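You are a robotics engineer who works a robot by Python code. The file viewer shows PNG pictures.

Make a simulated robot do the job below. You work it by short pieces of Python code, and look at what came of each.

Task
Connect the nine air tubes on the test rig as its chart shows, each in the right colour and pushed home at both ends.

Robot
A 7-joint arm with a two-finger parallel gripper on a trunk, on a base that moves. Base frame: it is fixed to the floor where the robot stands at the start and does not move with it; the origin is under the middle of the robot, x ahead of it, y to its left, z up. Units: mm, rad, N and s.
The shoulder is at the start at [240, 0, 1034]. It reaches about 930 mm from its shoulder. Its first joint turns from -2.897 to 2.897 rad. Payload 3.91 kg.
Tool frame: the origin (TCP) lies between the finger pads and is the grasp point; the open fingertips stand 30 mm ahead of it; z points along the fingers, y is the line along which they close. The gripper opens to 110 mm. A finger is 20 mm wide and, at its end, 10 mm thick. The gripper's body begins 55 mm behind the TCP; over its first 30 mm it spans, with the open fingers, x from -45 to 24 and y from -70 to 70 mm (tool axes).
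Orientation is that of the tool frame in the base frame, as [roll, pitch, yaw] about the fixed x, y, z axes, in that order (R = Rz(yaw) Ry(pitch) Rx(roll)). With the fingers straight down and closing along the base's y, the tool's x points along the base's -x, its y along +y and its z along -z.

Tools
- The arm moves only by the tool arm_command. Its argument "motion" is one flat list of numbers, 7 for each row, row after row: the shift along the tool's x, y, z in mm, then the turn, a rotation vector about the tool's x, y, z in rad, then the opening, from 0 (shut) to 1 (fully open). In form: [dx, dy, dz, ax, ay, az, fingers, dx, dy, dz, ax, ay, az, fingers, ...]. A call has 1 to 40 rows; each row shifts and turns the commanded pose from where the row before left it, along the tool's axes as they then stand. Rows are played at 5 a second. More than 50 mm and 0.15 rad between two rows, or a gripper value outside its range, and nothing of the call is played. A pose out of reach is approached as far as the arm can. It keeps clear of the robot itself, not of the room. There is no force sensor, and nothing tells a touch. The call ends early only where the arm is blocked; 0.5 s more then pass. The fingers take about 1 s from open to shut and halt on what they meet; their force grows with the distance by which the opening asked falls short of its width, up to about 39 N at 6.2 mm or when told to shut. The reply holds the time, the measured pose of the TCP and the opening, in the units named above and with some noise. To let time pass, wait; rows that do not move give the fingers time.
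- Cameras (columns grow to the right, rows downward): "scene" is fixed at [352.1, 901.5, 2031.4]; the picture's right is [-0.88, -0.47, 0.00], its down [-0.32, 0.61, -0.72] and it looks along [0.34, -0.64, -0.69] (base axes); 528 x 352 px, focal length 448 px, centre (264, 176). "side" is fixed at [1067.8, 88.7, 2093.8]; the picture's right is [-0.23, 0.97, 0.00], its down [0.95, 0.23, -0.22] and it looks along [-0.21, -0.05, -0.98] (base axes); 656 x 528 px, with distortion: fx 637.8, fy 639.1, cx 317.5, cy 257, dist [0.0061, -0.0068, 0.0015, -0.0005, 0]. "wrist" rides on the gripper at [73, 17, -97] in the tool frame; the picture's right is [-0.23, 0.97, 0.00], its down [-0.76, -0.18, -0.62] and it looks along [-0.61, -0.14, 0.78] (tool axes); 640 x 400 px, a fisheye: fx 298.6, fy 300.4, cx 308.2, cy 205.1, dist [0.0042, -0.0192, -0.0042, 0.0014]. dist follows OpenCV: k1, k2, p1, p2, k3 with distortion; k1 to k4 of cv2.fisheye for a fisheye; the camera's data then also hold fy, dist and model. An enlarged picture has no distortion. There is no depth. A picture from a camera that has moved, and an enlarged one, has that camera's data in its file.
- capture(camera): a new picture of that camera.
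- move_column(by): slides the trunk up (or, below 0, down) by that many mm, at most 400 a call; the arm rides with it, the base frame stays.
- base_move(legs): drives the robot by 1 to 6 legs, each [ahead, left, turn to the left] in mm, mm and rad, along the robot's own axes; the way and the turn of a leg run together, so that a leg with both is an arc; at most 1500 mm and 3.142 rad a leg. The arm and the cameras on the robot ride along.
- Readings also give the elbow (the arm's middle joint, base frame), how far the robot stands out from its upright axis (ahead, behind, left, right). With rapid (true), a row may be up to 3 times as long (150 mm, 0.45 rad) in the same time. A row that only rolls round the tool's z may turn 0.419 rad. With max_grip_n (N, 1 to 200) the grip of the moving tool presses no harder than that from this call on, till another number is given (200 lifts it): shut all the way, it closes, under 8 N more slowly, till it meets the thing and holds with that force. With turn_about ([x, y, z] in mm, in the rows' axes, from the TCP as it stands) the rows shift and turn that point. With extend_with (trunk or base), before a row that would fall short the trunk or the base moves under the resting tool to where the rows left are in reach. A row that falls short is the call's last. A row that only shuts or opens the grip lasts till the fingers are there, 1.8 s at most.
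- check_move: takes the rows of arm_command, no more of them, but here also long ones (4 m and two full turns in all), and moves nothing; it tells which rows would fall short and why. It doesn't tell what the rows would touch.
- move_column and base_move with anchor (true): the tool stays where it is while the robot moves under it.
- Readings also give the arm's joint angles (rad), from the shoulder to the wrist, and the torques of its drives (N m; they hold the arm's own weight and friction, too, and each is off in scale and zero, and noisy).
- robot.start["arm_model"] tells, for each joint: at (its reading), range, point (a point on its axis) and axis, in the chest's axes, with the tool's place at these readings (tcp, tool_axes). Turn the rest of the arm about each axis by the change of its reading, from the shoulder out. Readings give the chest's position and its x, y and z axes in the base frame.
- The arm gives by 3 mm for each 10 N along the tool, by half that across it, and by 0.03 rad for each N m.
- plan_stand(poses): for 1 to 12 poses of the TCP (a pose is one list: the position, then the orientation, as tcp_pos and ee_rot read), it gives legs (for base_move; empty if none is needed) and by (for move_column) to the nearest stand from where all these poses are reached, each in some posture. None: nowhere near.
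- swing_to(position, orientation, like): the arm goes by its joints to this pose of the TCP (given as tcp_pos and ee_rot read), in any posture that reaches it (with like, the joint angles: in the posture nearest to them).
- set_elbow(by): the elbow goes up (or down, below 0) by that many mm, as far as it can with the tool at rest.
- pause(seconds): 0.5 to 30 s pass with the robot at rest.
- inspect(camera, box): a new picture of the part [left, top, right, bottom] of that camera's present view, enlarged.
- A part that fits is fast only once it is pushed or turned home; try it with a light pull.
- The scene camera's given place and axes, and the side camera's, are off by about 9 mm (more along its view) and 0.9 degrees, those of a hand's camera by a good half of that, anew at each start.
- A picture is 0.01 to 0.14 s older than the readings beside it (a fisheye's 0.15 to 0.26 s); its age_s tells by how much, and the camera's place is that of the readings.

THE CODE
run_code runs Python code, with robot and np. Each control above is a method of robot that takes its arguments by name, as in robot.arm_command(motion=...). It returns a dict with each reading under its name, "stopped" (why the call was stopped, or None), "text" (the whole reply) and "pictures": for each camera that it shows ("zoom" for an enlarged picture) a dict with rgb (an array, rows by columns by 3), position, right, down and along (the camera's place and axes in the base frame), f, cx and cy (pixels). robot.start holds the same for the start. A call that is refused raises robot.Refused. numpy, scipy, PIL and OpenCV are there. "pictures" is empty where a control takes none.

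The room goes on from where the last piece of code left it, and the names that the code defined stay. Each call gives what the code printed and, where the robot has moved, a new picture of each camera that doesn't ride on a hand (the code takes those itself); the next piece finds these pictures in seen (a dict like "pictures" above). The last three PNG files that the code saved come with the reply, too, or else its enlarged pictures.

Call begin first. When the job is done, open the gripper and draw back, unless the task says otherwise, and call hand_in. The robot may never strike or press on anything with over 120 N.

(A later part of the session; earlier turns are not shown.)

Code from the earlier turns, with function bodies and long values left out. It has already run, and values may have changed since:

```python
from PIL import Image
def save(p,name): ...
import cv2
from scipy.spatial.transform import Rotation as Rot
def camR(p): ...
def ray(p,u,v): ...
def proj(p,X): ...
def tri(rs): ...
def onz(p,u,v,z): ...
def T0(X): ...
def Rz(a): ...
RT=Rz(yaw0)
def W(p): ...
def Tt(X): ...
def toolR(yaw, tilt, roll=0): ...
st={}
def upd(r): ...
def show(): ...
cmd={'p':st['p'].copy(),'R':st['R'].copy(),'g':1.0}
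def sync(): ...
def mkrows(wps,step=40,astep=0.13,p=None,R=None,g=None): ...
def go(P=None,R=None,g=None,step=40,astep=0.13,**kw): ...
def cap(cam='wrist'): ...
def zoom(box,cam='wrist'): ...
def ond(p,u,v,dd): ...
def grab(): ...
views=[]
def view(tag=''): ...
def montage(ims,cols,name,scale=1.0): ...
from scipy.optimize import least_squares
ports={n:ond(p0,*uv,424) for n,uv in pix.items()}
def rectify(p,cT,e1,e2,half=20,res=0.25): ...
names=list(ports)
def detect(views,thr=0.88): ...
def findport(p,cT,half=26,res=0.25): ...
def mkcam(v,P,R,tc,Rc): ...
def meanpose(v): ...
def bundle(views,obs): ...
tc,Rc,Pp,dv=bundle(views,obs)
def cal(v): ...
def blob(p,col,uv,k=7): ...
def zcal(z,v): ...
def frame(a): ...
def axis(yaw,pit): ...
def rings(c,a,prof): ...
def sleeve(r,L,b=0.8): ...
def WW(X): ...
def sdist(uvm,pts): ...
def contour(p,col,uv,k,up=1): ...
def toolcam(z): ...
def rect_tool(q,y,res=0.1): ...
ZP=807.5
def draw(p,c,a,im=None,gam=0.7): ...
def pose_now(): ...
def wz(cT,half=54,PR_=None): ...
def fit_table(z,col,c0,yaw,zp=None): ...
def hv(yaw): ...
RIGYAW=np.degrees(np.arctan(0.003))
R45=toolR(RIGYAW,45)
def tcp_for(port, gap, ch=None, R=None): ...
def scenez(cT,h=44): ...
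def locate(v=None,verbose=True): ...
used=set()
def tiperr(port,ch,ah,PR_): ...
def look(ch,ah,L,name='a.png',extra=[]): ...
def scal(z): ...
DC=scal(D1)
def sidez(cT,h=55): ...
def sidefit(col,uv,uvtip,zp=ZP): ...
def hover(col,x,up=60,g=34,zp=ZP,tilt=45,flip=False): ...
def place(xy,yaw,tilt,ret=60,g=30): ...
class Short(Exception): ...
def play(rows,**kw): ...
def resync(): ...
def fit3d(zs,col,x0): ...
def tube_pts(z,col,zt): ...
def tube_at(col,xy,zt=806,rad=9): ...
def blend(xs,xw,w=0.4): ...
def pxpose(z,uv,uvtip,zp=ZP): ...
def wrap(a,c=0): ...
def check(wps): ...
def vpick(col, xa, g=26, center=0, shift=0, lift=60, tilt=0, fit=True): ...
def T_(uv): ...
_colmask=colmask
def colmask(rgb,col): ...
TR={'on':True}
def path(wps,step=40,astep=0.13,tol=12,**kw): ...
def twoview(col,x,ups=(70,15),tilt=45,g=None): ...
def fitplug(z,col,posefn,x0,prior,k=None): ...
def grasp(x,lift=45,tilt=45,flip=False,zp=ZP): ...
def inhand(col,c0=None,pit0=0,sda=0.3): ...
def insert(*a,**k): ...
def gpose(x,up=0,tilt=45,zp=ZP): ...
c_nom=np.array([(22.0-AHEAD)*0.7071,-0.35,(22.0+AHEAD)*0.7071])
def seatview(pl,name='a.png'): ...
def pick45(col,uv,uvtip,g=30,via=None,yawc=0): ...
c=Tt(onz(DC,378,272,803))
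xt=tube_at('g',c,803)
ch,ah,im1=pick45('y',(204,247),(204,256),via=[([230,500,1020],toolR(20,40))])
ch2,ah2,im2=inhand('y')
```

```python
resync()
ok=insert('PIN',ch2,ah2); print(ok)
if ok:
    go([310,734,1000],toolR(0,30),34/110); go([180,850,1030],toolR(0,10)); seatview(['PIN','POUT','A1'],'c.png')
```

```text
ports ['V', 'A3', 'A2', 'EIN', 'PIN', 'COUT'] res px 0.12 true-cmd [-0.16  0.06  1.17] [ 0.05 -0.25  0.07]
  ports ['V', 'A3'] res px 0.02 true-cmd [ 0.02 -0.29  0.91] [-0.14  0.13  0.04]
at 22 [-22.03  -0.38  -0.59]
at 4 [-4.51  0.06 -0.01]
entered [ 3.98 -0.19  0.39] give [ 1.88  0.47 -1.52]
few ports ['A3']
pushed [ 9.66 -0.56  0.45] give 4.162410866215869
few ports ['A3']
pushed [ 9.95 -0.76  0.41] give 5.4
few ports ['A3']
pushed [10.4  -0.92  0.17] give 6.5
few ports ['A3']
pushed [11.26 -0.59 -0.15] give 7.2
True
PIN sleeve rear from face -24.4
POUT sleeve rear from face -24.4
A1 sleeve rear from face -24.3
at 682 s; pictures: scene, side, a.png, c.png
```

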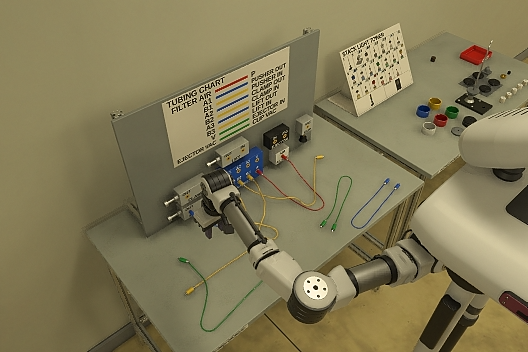

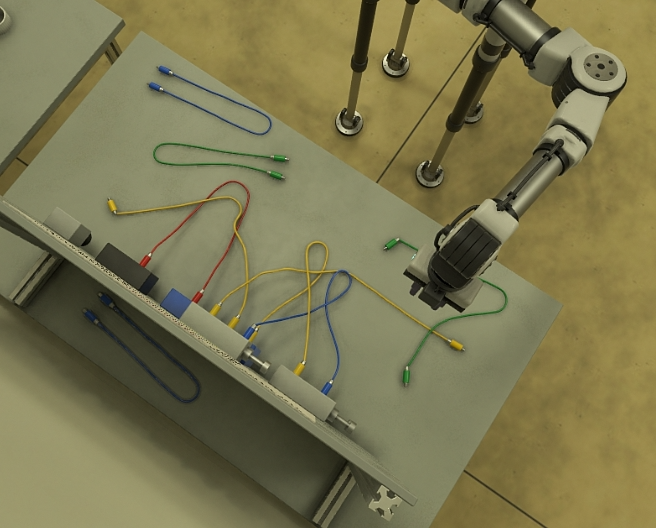

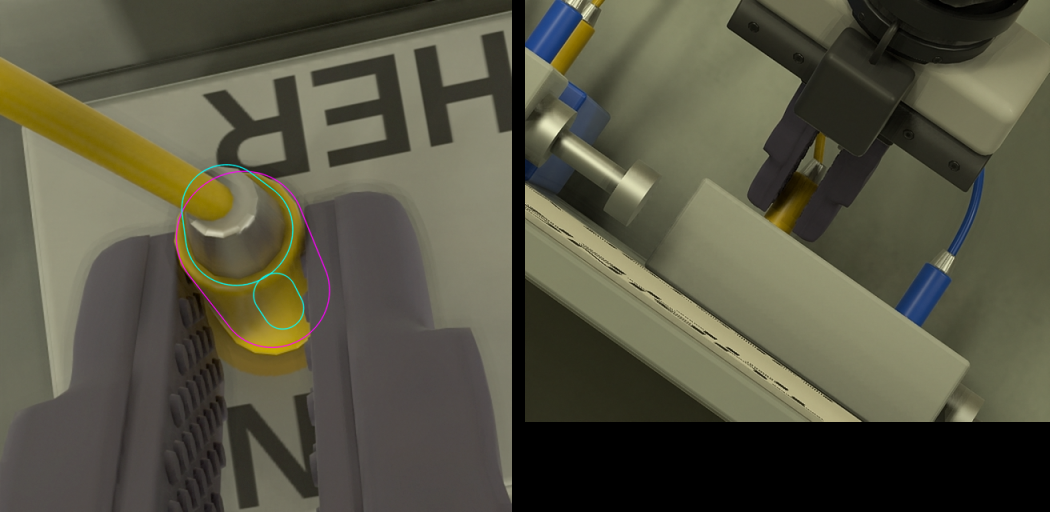

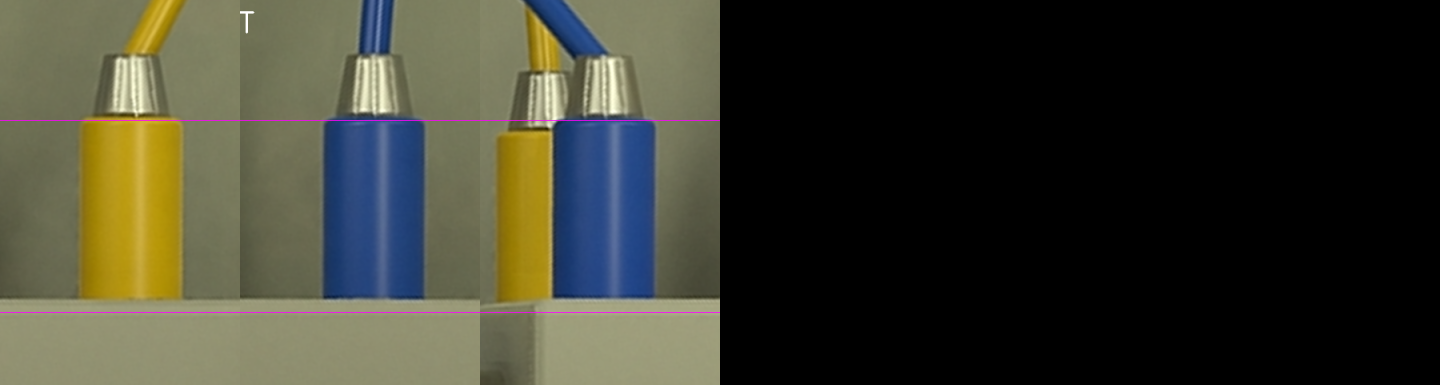

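```python
cams=[]
for i,v in enumerate(views):
    P,R=meanpose(v); cams.append(mkcam(v,P+dv[i,:3],R@Rot.from_rotvec(dv[i,3:]).as_matrix(),tc,Rc))
Apl=np.linalg.lstsq(np.c_[np.ones(18),Pp[:,1:]],Pp[:,0],rcond=None)[0]
def onface(l,z): return np.array([Apl@[1,l,z],l,z])
E1=np.array([-Apl[1],-1,0]);E2=np.array([-Apl[2],0,-1])
gm=np.zeros((400,640),np.uint8)
for poly in [[(100,290),(150,205),(190,163),(220,195),(200,275)],[(412,118),(445,118),(485,150),(550,235),(455,245),(412,160)],[(60,400),(85,335),(105,272),(520,220),(560,290),(600,400)]]: cv2.fillPoly(gm,[np.array(poly,np.int32)],1)
def clear(c,X):
    uv=proj(c,WW([X+a*E1+b*E2 for a in(-13,0,13) for b in(-10,0,10)])).round().astype(int)
    return (uv[:,0]>30).all() and (uv[:,0]<600).all() and (uv[:,1]>3).all() and (uv[:,1]<390).all() and not gm[uv[:,1],uv[:,0]].any()
cand={}
for n in names: cand['t'+n]=onface(ports[n][1],ports[n][2]+18.5)
for n,(l,z_) in {'VAL':(572,835),'VES':(540,835),'PU':(785,835),'HER':(748,835),'CL':(782,910),'MP':(750,910),'LIFT':(586,975),'EJ':(398,930),'TOR':(355,930),'FIL':(374,835),'TER':(348,835),'CUPn':(226,910)}.items(): cand[n]=onface(l,z_)
LM={}; ims=[]
def gray(im): return cv2.cvtColor(im,cv2.COLOR_RGB2GRAY).astype(np.float32)
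for n,X in cand.items():
    best=None
    for c in cams:
        if not clear(c,X): continue
        d=W(X)-c['position']; dist=np.linalg.norm(d); q=dist/max(((d/dist)@RT)[0],0.01)
        if best is None or q<best[0]: best=(q,c)
    if best is None: print('none',n); continue
    im=rectify(best[1],X,E1,E2,12,0.25)[48-32:48+33]; LM[n]=(X,gray(im)); ims.append(im)
montage(ims,10,'a.png',1.4)
```

```text
at 682 s; pictures: a.png
```

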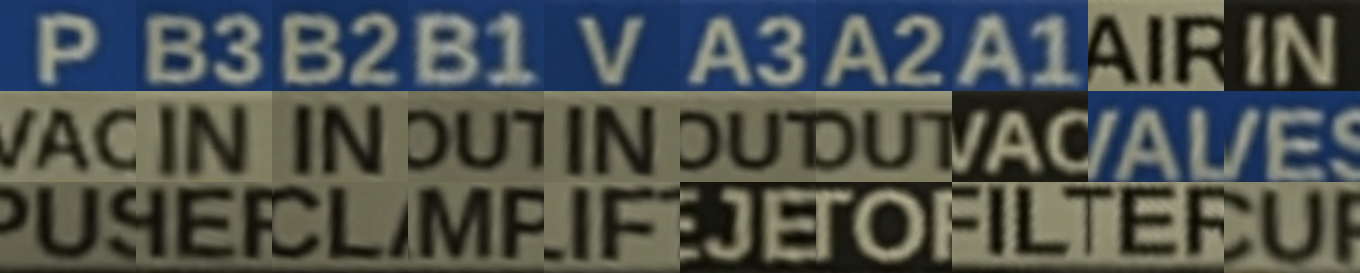

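```python
def findlm(c,n):
    X,t=LM[n]; im=gray(rectify(c,X,E1,E2,18,0.25))[72-56:72+57]
    m=cv2.matchTemplate(im,t,cv2.TM_CCOEFF_NORMED); _,mx,_,(x,y)=cv2.minMaxLoc(m)
    if not(0<x<m.shape[1]-1 and 0<y<m.shape[0]-1): return None,0
    dx=(m[y,x-1]-m[y,x+1])/(2*(m[y,x-1]-2*m[y,x]+m[y,x+1])); dy=(m[y-1,x]-m[y+1,x])/(2*(m[y-1,x]-2*m[y,x]+m[y+1,x]))
    return X+(x+dx-24)*0.25*E1+(y+dy-24)*0.25*E2,mx
def locate(v=None,verbose=True):
    v=view() if v is None else v
    P,R=pose_now(); c=mkcam(v,P,R,tc,Rc); ob=[]
    for n in [k for k in names if k not in used]+list(LM):
        X0=ports[n] if n in ports else LM[n][0]
        uv=proj(c,W(X0))
        if not(10<uv[0]<630 and 10<uv[1]<290): continue
        o,d=ray(c,*uv)
        if (d@RT)[0]<0.5: continue
        X,s=findport(c,X0,half=17) if n in ports else findlm(c,n)
        if s>(0.8 if n in ports else 0.87): ob.append((n,proj(c,W(X)),X0))
    if len(ob)<3: print('few landmarks',[o[0] for o in ob]); 
    if not ob: return P,R
    def f(x):
        c=mkcam(v,P+x[:3],R@Rot.from_rotvec(x[3:]).as_matrix(),tc,Rc)
        uv=np.atleast_2d(proj(c,[W(o[2]) for o in ob]))
        return np.r_[((uv-np.array([o[1] for o in ob]))/0.15).ravel(),x[:3]/1.5,x[3:]/0.005]
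    s=least_squares(f,np.zeros(6),loss='soft_l1',x_scale=[1,1,1,.005,.005,.005])
    P2,R2=P+s.x[:3],R@Rot.from_rotvec(s.x[3:]).as_matrix()
    if verbose: print('  marks',len(ob),'res px',round(float(np.abs(s.fun[:-6]).max()*0.15),2),'true-cmd',(P2-cmd['p'])@RT,np.degrees(Rot.from_matrix(R2@cmd['R'].T).as_rotvec())@RT)
    return P2,R2
go([250,600,1030],toolR(0,30)); resync()
xa,ia=sidefit('y',(111,205),(107,197))
yw,im=vpick('y',xa,center=0,lift=30,g=26,shift=2); print(yw)
path([([285,225,862],toolR(yw+75,0),None,12)])
place((285,225),yw+75,0,g=26); go([250,420,1030],toolR(0,20)); show()
```

```text
marks 26 res px 0.2 true-cmd [ 0.16 -0.28  0.64] [ 0.04  0.15 -0.16]
side fit [ 354.35  214.12 -118.48] 0.46
wrist fit [ 354.82  216.28 -118.6 ] 0.8 diff [ 0.47  2.16 -0.12]
opening 11.5 z 829.3
61.39594861165615
t 706.2 tcpT [ 248.41  420.07 1031.9 ] z [0.346, -0.001, -0.938] y [0.004, 1.0, 0.001] open 26.3
   q [1.037, 1.316, -1.141, 1.841, 1.183, -1.768, 0.642] elbowT [ -86.57  234.67 1063.3 ] baseT [-534.09  517.18] -0.1 trunk [-653.0, 29.0]
at 706 s; pictures: scene, side, 958_zoom.png, 962_zoom.png
```

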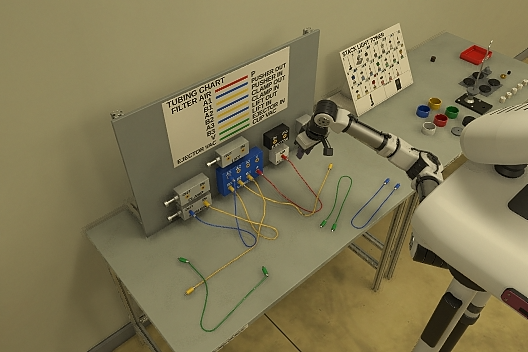

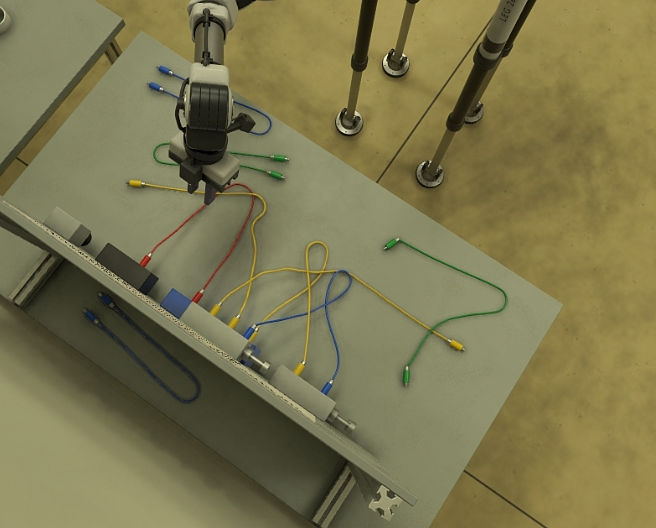

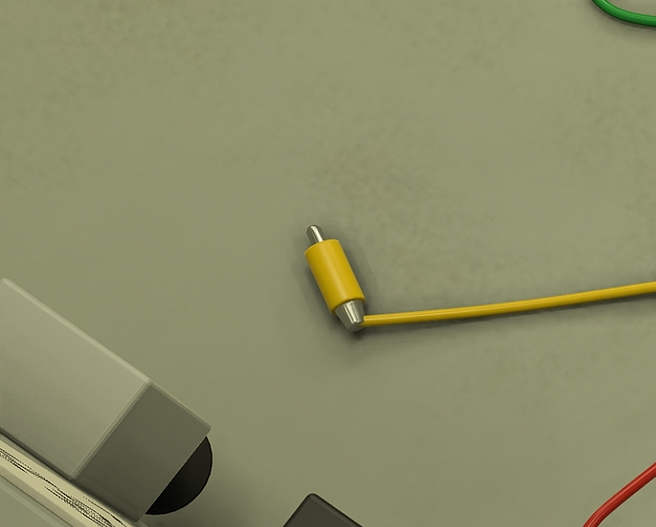

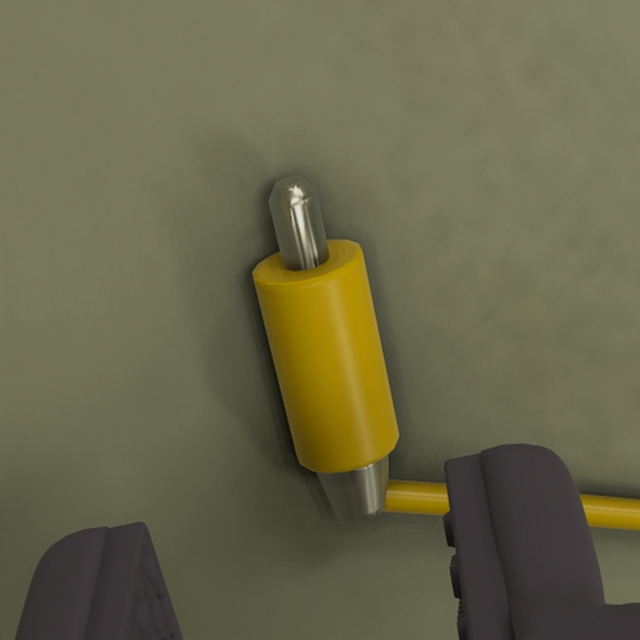

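```python
ch,ah,im1=pick45('y',(134,183),(126,183)); show()
wps=[([260,330,1030],toolR(-40,45),None,20),([230,550,1090],toolR(-10,45),None,20),([270,720,1040],R45,None,20),([330,734,985],R45,None,15)]
print(check(wps)); path(wps); upd(robot.pause(seconds=0.7)); show()
ch2,ah2,im2=inhand('y')
montage([im1,im2,sidez(Tt(cmd['p']+cmd['R']@ch),40)['rgb']],3,'a.png',0.8)
```

```text
side fit [287.04 223.56 -60.4 ] 0.69
  view 70 [286.85 222.81 -61.16] 0.64 z read-cmd -0.5
  view 15 [286.55 222.87 -61.52] 0.48 z read-cmd 1.4
  tri [286.8  222.61 807.37] [0.1, 0.1]
plug [286.65 222.64 -61.34] 807.3990235093802
opening 11.0 z 829.3
in hand [ 0.21 -0.31 -1.25 -0.12  1.23] n 286 144 tip shift fwd/left/up [0.21 0.3  0.13]
t 716.4 tcpT [276.29 239.58 879.  ] z [0.338, -0.622, -0.707] y [0.878, 0.479, -0.001] open 11.0
   q [1.143, 1.122, -1.435, 1.663, 0.342, -1.655, 1.424] elbowT [-126.46  236.08  982.2 ] baseT [-534.09  517.18] 0.1 trunk [-649.0, 33.0]
every row is in reach
t 724.9 tcpT [330.01 733.07 984.8 ] z [0.71, 0.005, -0.705] y [-0.005, 1.0, 0.002] open 10.4
   q [0.424, 1.346, -1.386, 1.714, 0.63, -1.494, 1.19] elbowT [  41.41  412.5  1061.4 ] baseT [-534.09  517.18] 0.1 trunk [-649.0, 33.0]
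in hand [ 0.06 -1.23 -6.82  0.51  0.12] n 254 106 tip shift fwd/left/up [-0.08  0.55  1.14]
at 725 s; pictures: scene, side, a.png
```

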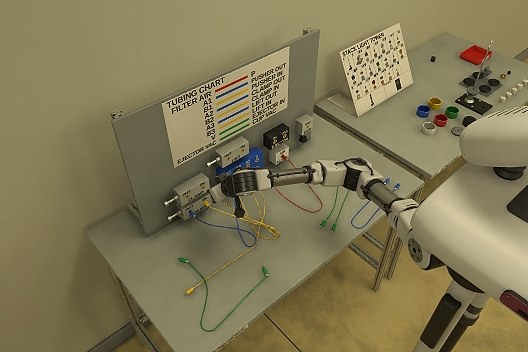

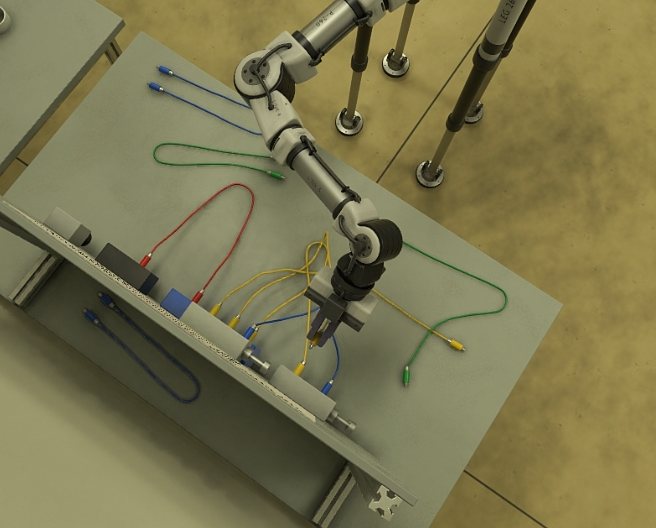

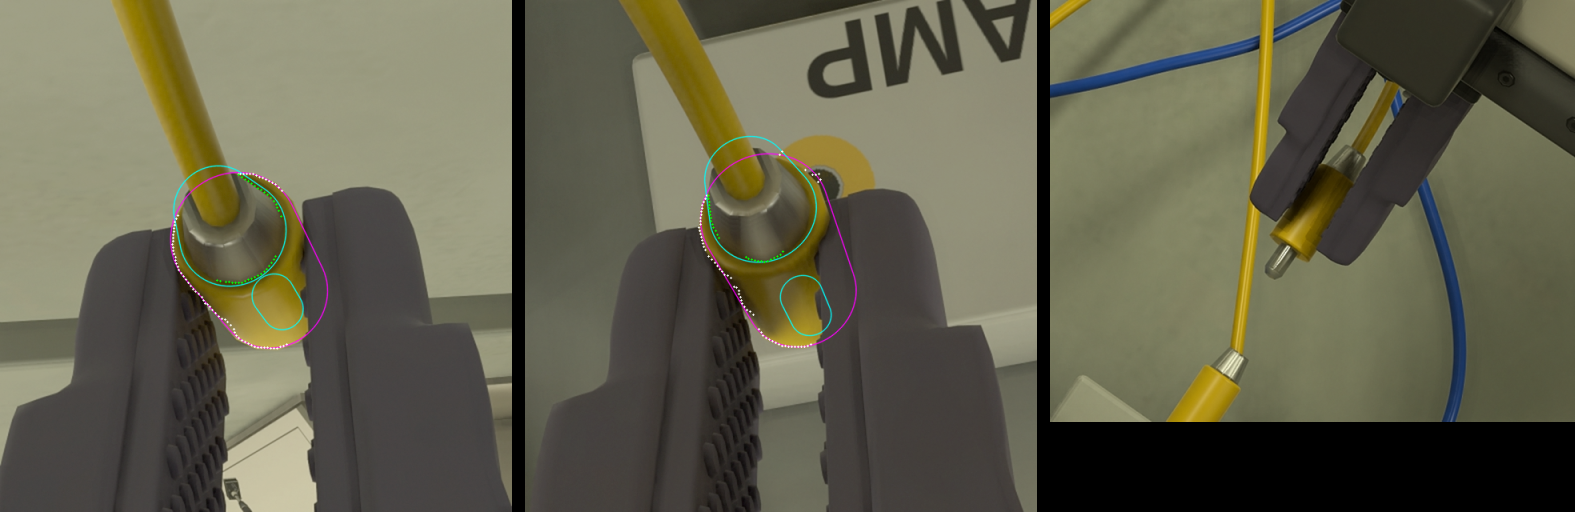

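```python
def _insert(port,ch,ah,release=True,pre=True):
    pit=np.degrees(np.arctan2(ah[2],-ah[0]))-45
    R=toolR(RIGYAW,45+np.clip(pit,-12,5)); f=hv(RIGYAW)
    tip=ch+20*ah
    if pre: go(ports[port]-22*f-RT.T@R@tip-[0,0,1.2],R,step=15); upd(robot.pause(seconds=0.5))
    L=locate(); e=tiperr(port,ch,ah,L); print('at 22',e)
    go(Tt(cmd['p'])-e-4.5*f,step=6); upd(robot.pause(seconds=0.5))
    L=locate(verbose=False); e=tiperr(port,ch,ah,L); print('at 4',e); g0=((cmd['p']-L[0])@RT)[0]
    if np.abs(e[1:]).max()>0.3: go(Tt(cmd['p'])-0.7*e*[0,1,1])
    cT=Tt(L[0]+L[1]@ch); im0=draw(wz(cT,PR_=L),cT,RT.T@L[1]@ah)
    go(Tt(cmd['p'])+(-e[0]+6)*f,step=2); upd(robot.pause(seconds=0.5))
    L=locate(verbose=False); e=tiperr(port,ch,ah,L); print('entered',e,'give',(cmd['p']-L[0])@RT-[g0,0,0])
    if e[0]<1.8: print('NOT ENTERED'); montage([im0,sidez(cT)['rgb']],2,'a.png'); return False
    go(Tt(cmd['p'])+8*f,step=2); upd(robot.pause(seconds=0.5))
    L=locate(verbose=False); e=tiperr(port,ch,ah,L); gv=(cmd['p']-L[0])@RT-[g0,0,0]; print('pushed',e,'give',round(gv[0],1))
    for k in range(5):
        go(Tt(cmd['p'])+1.5*f,step=2); upd(robot.pause(seconds=0.5))
        L=locate(verbose=False); e=tiperr(port,ch,ah,L); gv=(cmd['p']-L[0])@RT-[g0,0,0]; print('pushed',e,'give',round(gv[0],1))
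        if gv[0]>6.3: break
    cT=Tt(L[0]+L[1]@ch); im1=draw(wz(cT,PR_=L),cT,RT.T@L[1]@ah)
    montage([im1,sidez(cT)['rgb']],2,'a.png',0.8)
    go(Tt(cmd['p'])-(gv[0]-0.8)*f,step=3)
    if e[0]<7.5: print('SHALLOW'); return False
    if release:
        go(g=27/110); go(Tt(cmd['p'])+[-14,0,22],step=10); used.add(port)
    return True
go([330,734,965],toolR(RIGYAW,38)); upd(robot.pause(seconds=0.5))
ch2,ah2,im2=inhand('y',c0=c_nom-1.2*np.array([-.7071,0,-.7071]),pit0=-7); print(st['r']['opening'])
montage([im2,zoom([240,200,420,400],'side')['rgb']],2,'b.png')
```

```text
in hand [ 0.18 -0.09 -6.49  0.07  1.15] n 259 124 tip shift fwd/left/up [0.05 0.47 0.97]
11.1
at 726 s; pictures: scene, side, b.png
```

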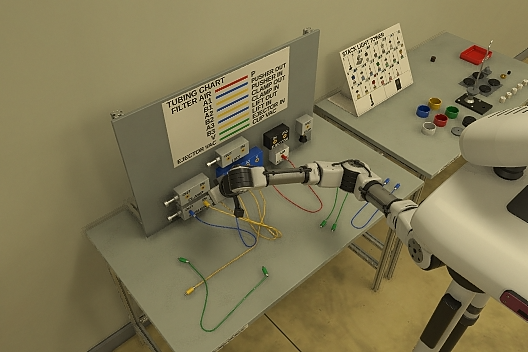

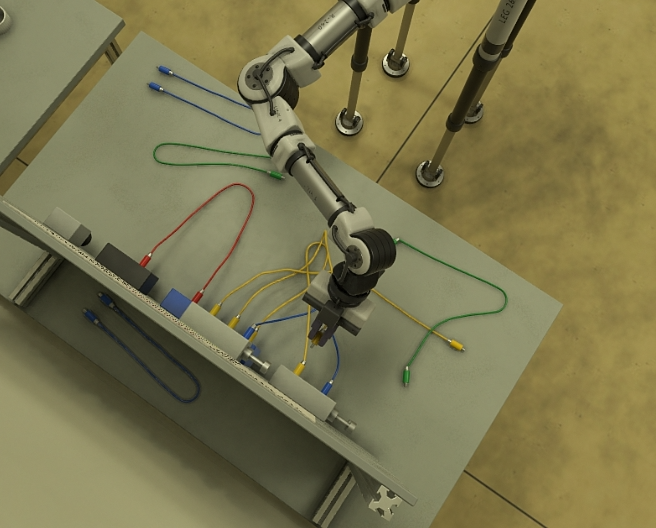

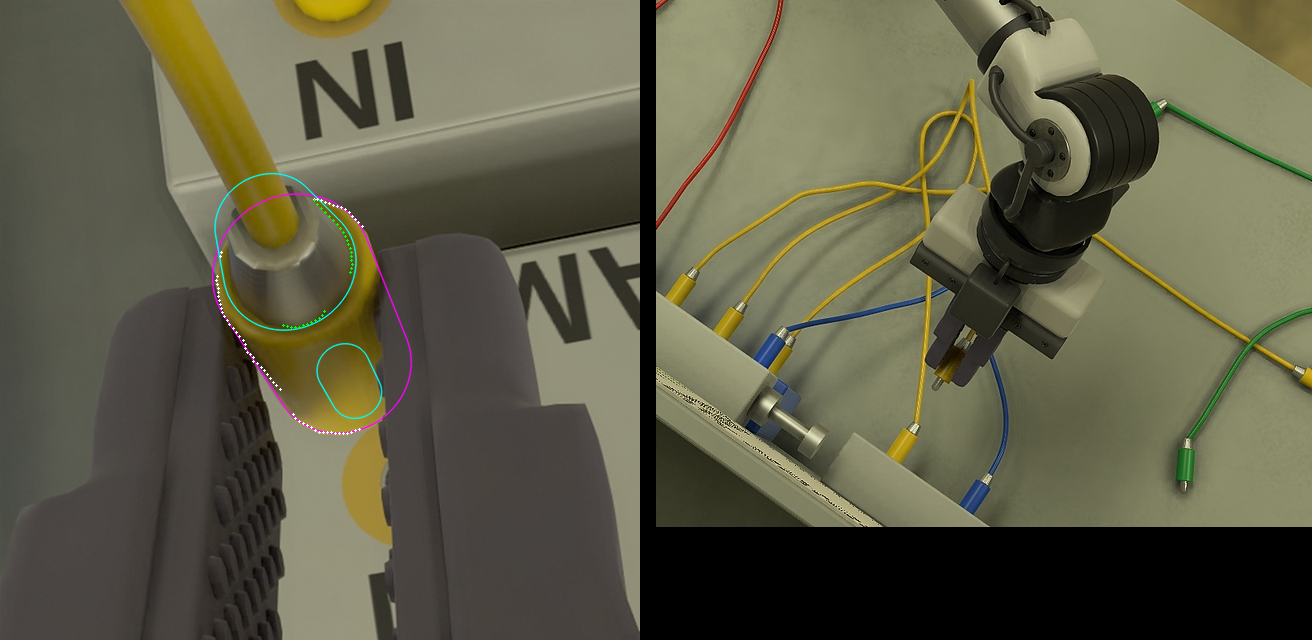

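```python
ok=insert('CIN',ch2,ah2); print(ok)
if ok:
    go([310,734,1040],toolR(0,30),34/110); go([200,450,1050],toolR(0,20)); show(); seatview(['CIN','POUT','A1','B2','B3'],'c.png')
```

```text
marks 18 res px 0.16 true-cmd [-0.18 -0.24  1.14] [-0.07 -0.07  0.18]
at 22 [-22.15  -0.21  -0.01]
at 4 [-4.72  0.32 -0.02]
entered [ 3.13  0.49 -0.41] give [ 2.64 -0.43 -1.04]
pushed [ 9.05  0.6  -0.36] give 4.6
pushed [ 9.06  0.61 -0.38] give 6.0
pushed [ 9.05  0.65 -0.44] give 7.4
True
t 740.5 tcpT [ 200.06  451.66 1051.9 ] z [0.344, 0.004, -0.939] y [-0.007, 1.0, 0.001] open 33.8
   q [1.122, 1.511, -1.199, 2.002, 1.403, -1.698, 0.82] elbowT [-108.78  211.71 1115.  ] baseT [-534.09  517.18] 0.1 trunk [-645.0, 37.0]
CIN sleeve rear from face -24.2
POUT sleeve rear from face -24.4
A1 sleeve rear from face -24.3
B2 sleeve rear from face -24.7
B3 sleeve rear from face -24.6
at 740 s; pictures: scene, side, a.png, c.png
```

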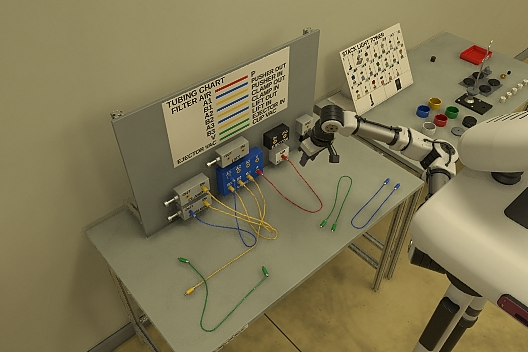

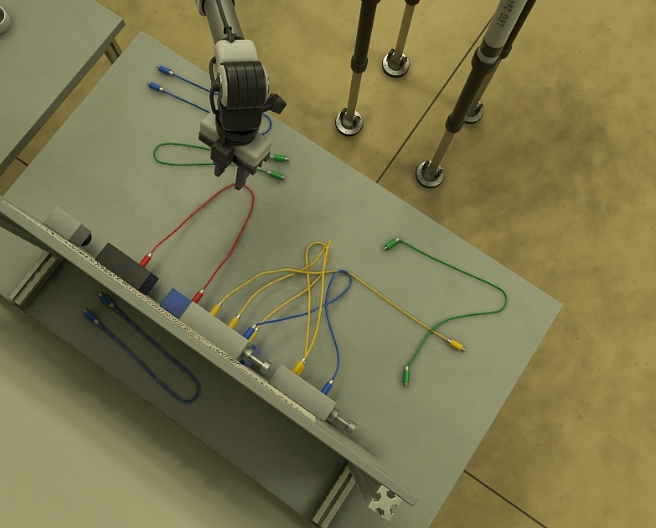

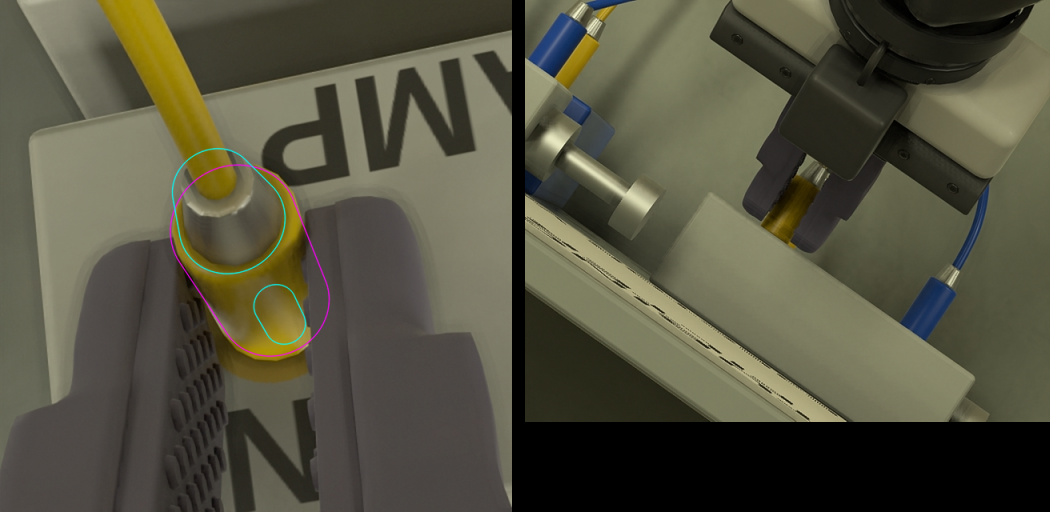

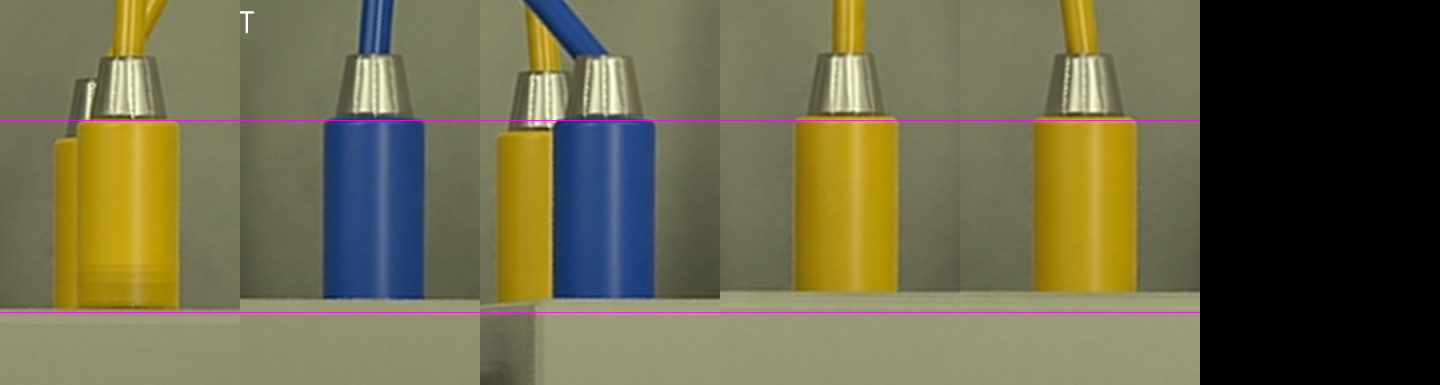

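```python
go([250,300,1050],toolR(60,20))
ch,ah,im1=pick45('g',(276,175),(284,178),g=26,yawc=60); show()
wps=[([180,400,990],toolR(80,45),None,20),([290,290,1030],toolR(30,45),None,20),([330,226,975],R45,None,15)]
print(check(wps)); path(wps); upd(robot.pause(seconds=0.7)); show()
ch2,ah2,im2=inhand('g')
montage([im1,im2,sidez(Tt(cmd['p']+cmd['R']@ch),40)['rgb']],3,'a.png',0.8)
```

```text
side fit [102.92 456.89 104.54] 0.82
  view 70 [101.48 456.1  104.5 ] 0.28 z read-cmd 1.8
Traceback (most recent call last):
  File "code93", line 8, in pick45
    x2,z2,im=twoview(col,xa,g=g); print('plug',x2,z2)
             ~~~~~~~^^^^^^^^^^^^
  File "code77", line 28, in twoview
    z=wz([x[0],x[1],ZP],PR_=(cmd['p']+[0,0,1.1],cmd['R'])); x1,q,im=fit_table(z,col,x[:2],x[2]); xs.append(x1); ims.append(im)
                                                                    ~~~~~~~~~^^^^^^^^^^^^^^^^^^
  File "code19", line 41, in fit_table
    uv=blob(z,col,proj(z,W(c)),int(6.5*z['f']/dist)|1); c=Tt(onz(z,*uv,zp))
  File "code15", line 10, in blob
    n,l,s,c=cv2.connectedComponentsWithStats(m); i=1+np.argmin(np.linalg.norm(c[1:]-uv,axis=1)); return c[i]
                                                     ~~~~~~~~~^^^^^^^^^^^^^^^^^^^^^^^^^^^^^^^^^
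ValueError: attempt to get argmin of an empty sequence
at 748 s; pictures: scene, side, 1035_zoom.png, 1041_zoom.png, 1044_zoom.png
```

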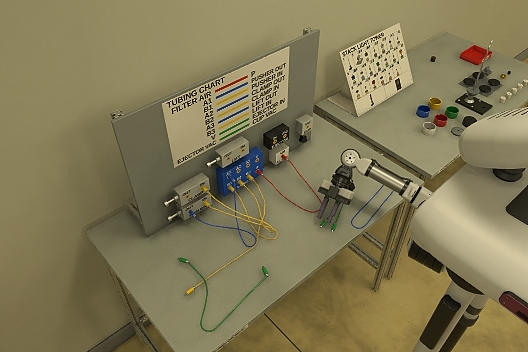

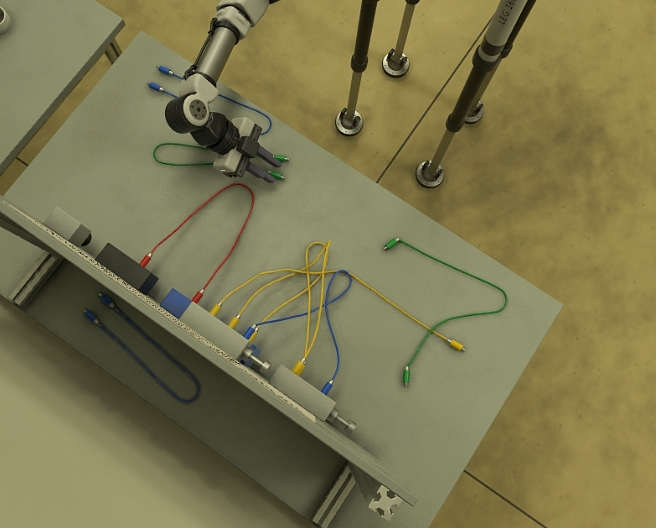

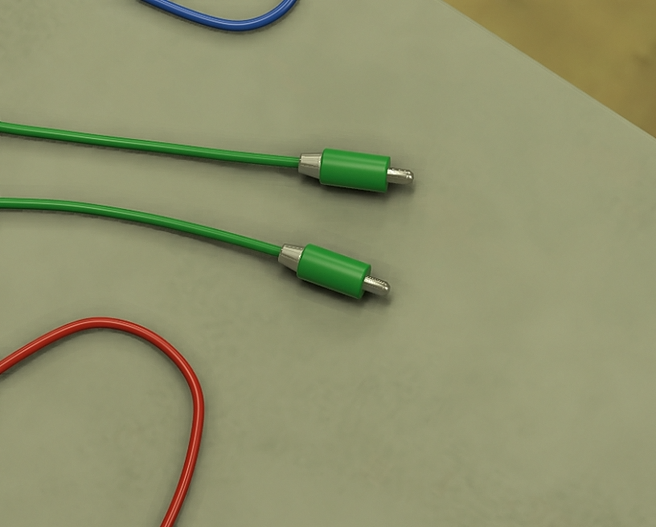

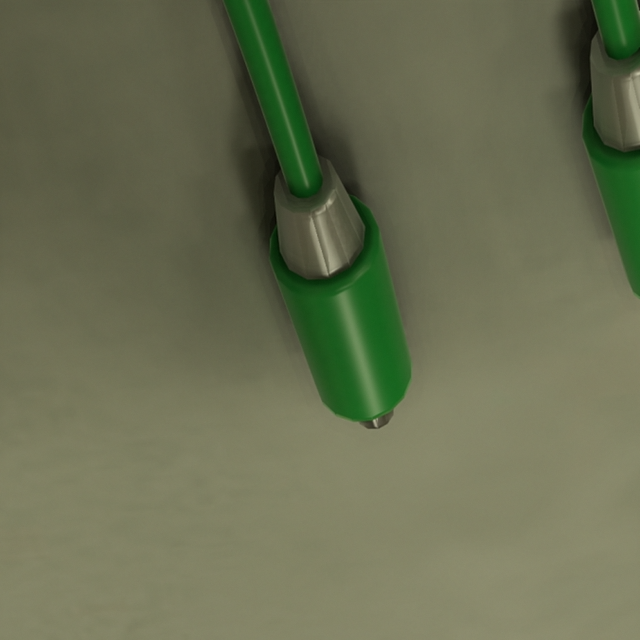

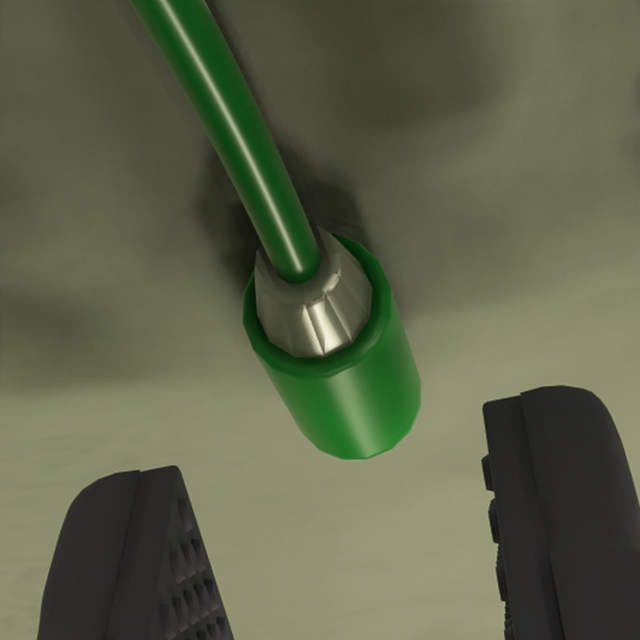

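```python
def colmask(rgb,col):
    c=rgb.astype(int)
    if col=='b': return (c[...,2]-c[...,0]>12)&(c[...,2]>1.18*c[...,0])&(c[...,1]>c[...,0]+2)
    if col=='g': return (c[...,1]-c[...,0]>10)&(c[...,1]>1.17*c[...,0])&(c[...,1]>1.15*c[...,2])
    return _colmask(rgb,col)
def pickx(col,xa,g=30):
    go(gpose(xa,110,45),toolR(xa[2],45),g/110)
    x2,z2,im=twoview(col,xa,g=g); print('plug',x2,z2)
    if np.linalg.norm((x2-xa)[:2])>8 or abs(x2[2]-xa[2])>8:
        Image.fromarray(im).save('a.png'); print('estimates disagree'); raise Short()
    grasp(x2,zp=z2,lift=50)
    if not 10.3<st['r']['opening']<12.6: Image.fromarray(im).save('a.png'); save(cap(),'b.png'); raise Short()
    return inhand(col)
ch,ah,im1=pickx('g',np.array([102.9,456.9,104.5]),26); show()
wps=[([180,400,990],toolR(80,45),None,20),([290,290,1030],toolR(30,45),None,20),([330,226,975],R45,None,15)]
print(check(wps)); path(wps); upd(robot.pause(seconds=0.7)); show()
ch2,ah2,im2=inhand('g')
montage([im1,im2,sidez(Tt(cmd['p']+cmd['R']@ch),40)['rgb']],3,'a.png',0.8)
```

```text
view 70 [100.27 459.58 104.2 ] 0.76 z read-cmd 1.7
  view 15 [100.73 458.91 104.42] 0.67 z read-cmd 1.8
  tri [100.33 460.35 806.92] [0.2, 0.2]
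plug [100.56 460.01 104.31] 807.0652736992567
opening 11.3 z 828.2
in hand [ 0.18  0.42 -1.58 -0.08  0.51] n 280 138 tip shift fwd/left/up [0.18 0.1  0.97]
t 756.8 tcpT [105.67 440.68 879.7 ] z [-0.168, 0.687, -0.707] y [-0.97, -0.243, -0.005] open 11.3
   q [1.395, 1.038, -1.422, 1.812, 1.866, -1.691, -1.347] elbowT [-206.69  218.13  953.1 ] baseT [-534.09  517.18] 0.1 trunk [-645.0, 37.0]
every row is in reach
t 762.9 tcpT [330.51 224.95 975.3 ] z [0.709, 0.009, -0.705] y [-0.006, 1.0, 0.007] open 11.3
   q [1.297, 1.302, -1.316, 1.543, 1.147, -1.033, 0.202] elbowT [-168.35  193.29 1044.2 ] baseT [-534.09  517.18] 0.1 trunk [-645.0, 37.0]
in hand [ 0.17  0.32 -1.75 -0.04  1.24] n 283 94 tip shift fwd/left/up [0.16 0.39 0.93]
at 763 s; pictures: scene, side, a.png
```

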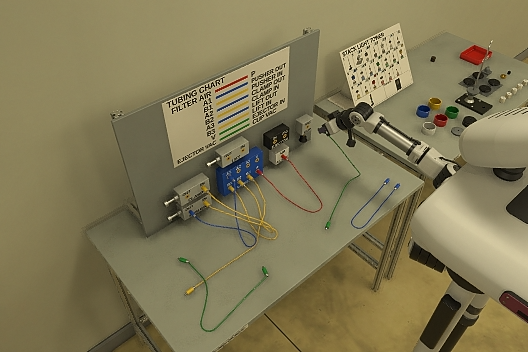

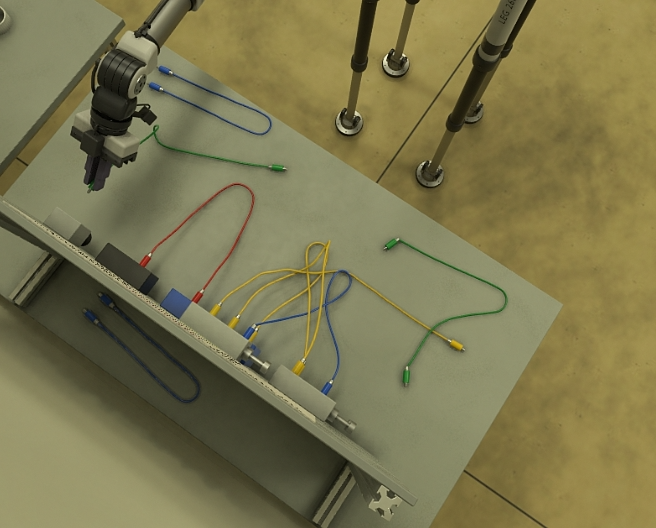

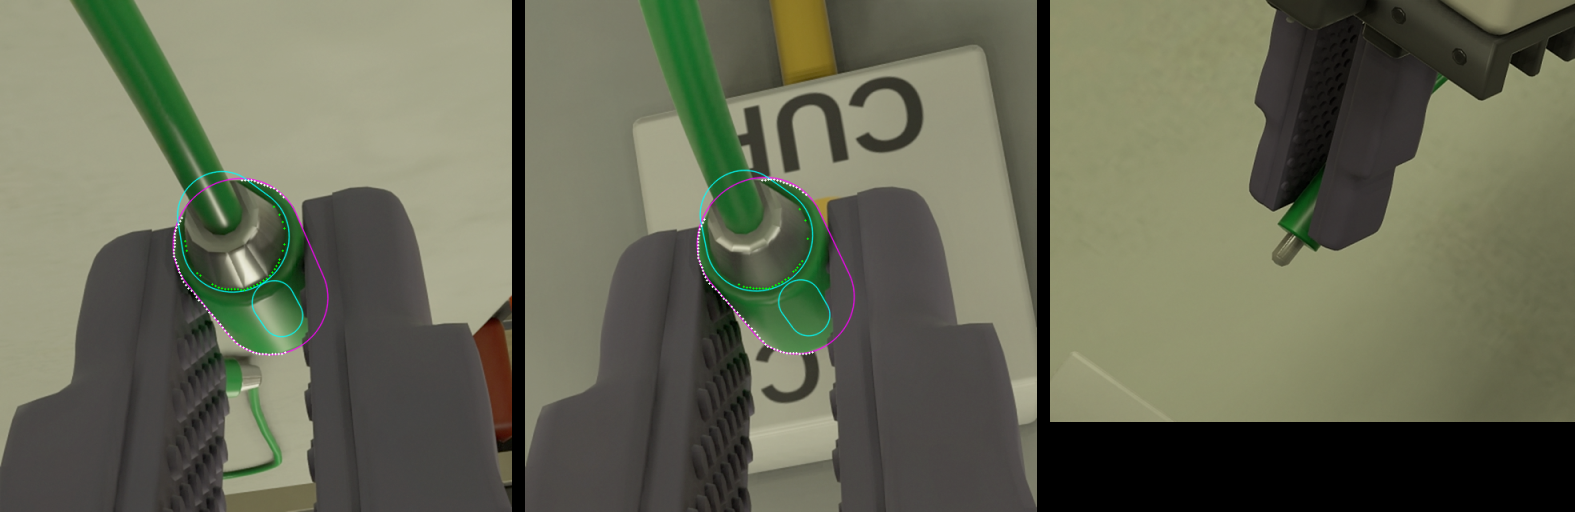

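```python
ok=insert('CUP',ch2,ah2); print(ok)
if ok:
    go([310,226,1040],toolR(0,30),34/110); go([230,150,1050],toolR(50,20)); show()
```

```text
marks 11 res px 0.16 true-cmd [-0.85 -0.41  0.48] [ 0.15  0.06 -0.08]
at 22 [-22.87  -0.47  -0.76]
at 4 [-4.08 -0.67  0.24]
entered [3.34 0.29 0.22] give [ 2.53  0.79 -1.05]
pushed [ 9.87  0.36 -0.04] give 4.0
pushed [ 9.95  0.38 -0.04] give 5.3
pushed [10.    0.39 -0.08] give 6.7
True
t 777.3 tcpT [ 229.11  150.57 1052.  ] z [0.223, 0.263, -0.939] y [-0.765, 0.644, -0.001] open 34.1
   q [1.248, 1.539, -1.197, 1.11, 1.676, -1.7, -0.976] elbowT [-148.79  190.13 1138.3 ] baseT [-534.12  517.27] 0.1 trunk [-650.0, 32.0]
at 777 s; pictures: scene, side, a.png
```

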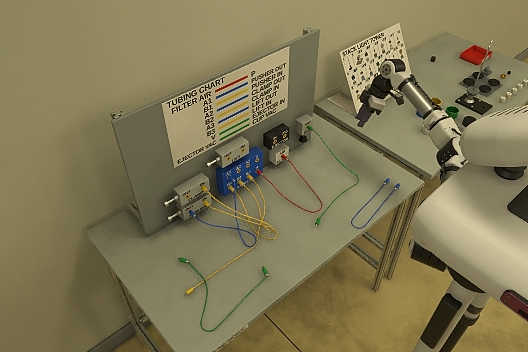

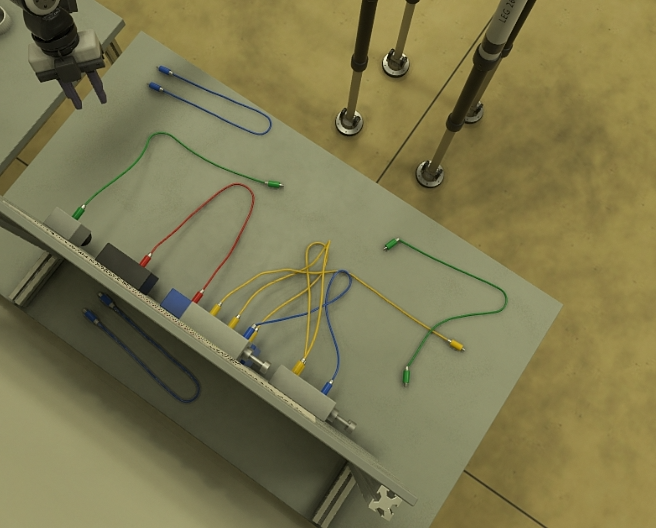

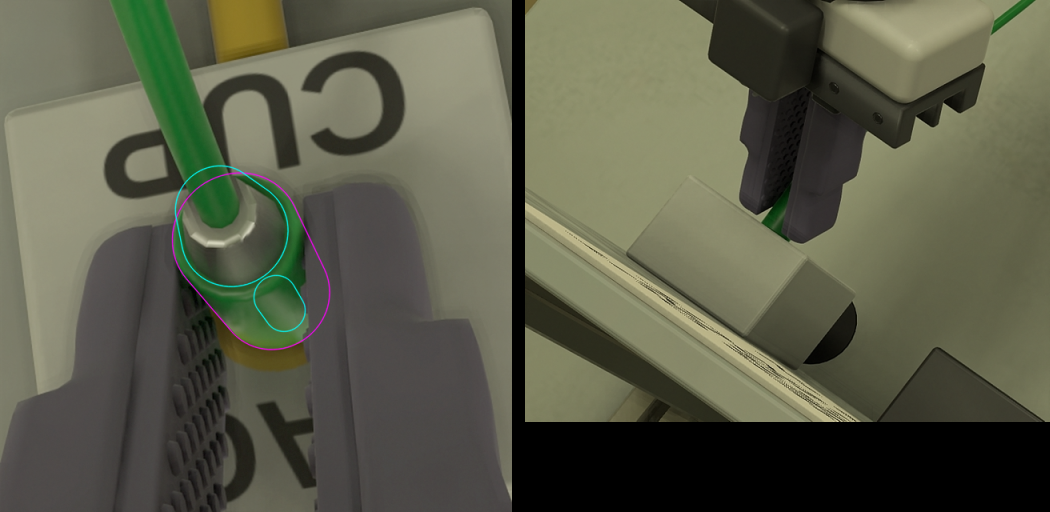

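```python
ch,ah,im1=pick45('g',(274,184),(283,186),g=28,yawc=60); show()
wps=[([170,430,980],toolR(70,45),None,20),([280,370,1020],toolR(20,45),None,20),([330,351,990],R45,None,15)]
print(check(wps)); path(wps); upd(robot.pause(seconds=0.7))
ch2,ah2,im2=inhand('g')
montage([im1,im2,sidez(Tt(cmd['p']+cmd['R']@ch),40)['rgb']],3,'b.png',0.8)
if np.linalg.norm(ch2+20*ah2-ch-20*ah)<0.8:
    ok=insert('EVAC',ch2,ah2); print(ok)
    if ok:
        go([310,351,1060],toolR(0,30),34/110); go([230,600,1060],toolR(0,20)); show(); seatview(['EVAC','CUP'],'c.png')
```

```text
side fit [121.44 464.93 116.02] 0.89
  view 70 [118.64 467.66 115.85] 0.76 z read-cmd 0.6
  view 15 [117.82 470.08 116.26] 0.67 z read-cmd 0.2
  tri [119.53 465.32 809.42] [0.0, 0.0]
plug [119.12 466.52 116.05] 808.9413195957378
opening 11.6 z 830.4
in hand [ 0.15 -0.79 -0.68  0.28  0.47] n 272 151 tip shift fwd/left/up [ 0.15  0.44 -0.55]
t 787.7 tcpT [128.3  448.14 880.3 ] z [-0.315, 0.638, -0.703] y [-0.895, -0.445, -0.003] open 11.6
   q [1.237, 1.15, -1.459, 1.649, 1.953, -1.731, -1.545] elbowT [-151.62  218.52  988.9 ] baseT [-534.09  517.18] 0.1 trunk [-650.0, 32.0]
every row is in reach
in hand [ 0.02 -0.68  0.34  0.23  0.86] n 283 6 tip shift fwd/left/up [ 0.02  0.53 -0.8 ]
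  marks 21 res px 0.22 true-cmd [ 0.62 -0.76  0.64] [0.16 0.18 0.15]
at 22 [-21.45  -0.66  -0.68]
at 4 [-4.07  0.57  0.68]
entered [2.71 0.15 0.52] give [ 3.12  0.22 -1.93]
pushed [8.33 0.37 0.45] give 5.4
pushed [8.36 0.44 0.43] give 6.7
True
t 805.8 tcpT [ 229.93  600.66 1061.2 ] z [0.341, -0.002, -0.94] y [0.002, 1.0, -0.001] open 33.5
   q [0.778, 1.649, -1.318, 1.897, 1.41, -1.635, 1.108] elbowT [ -17.92  293.38 1172.8 ] baseT [-534.12  517.27] -0.1 trunk [-651.0, 31.0]
EVAC sleeve rear from face -24.1
CUP sleeve rear from face -24.3
at 806 s; pictures: scene, side, b.png, a.png, c.png
```

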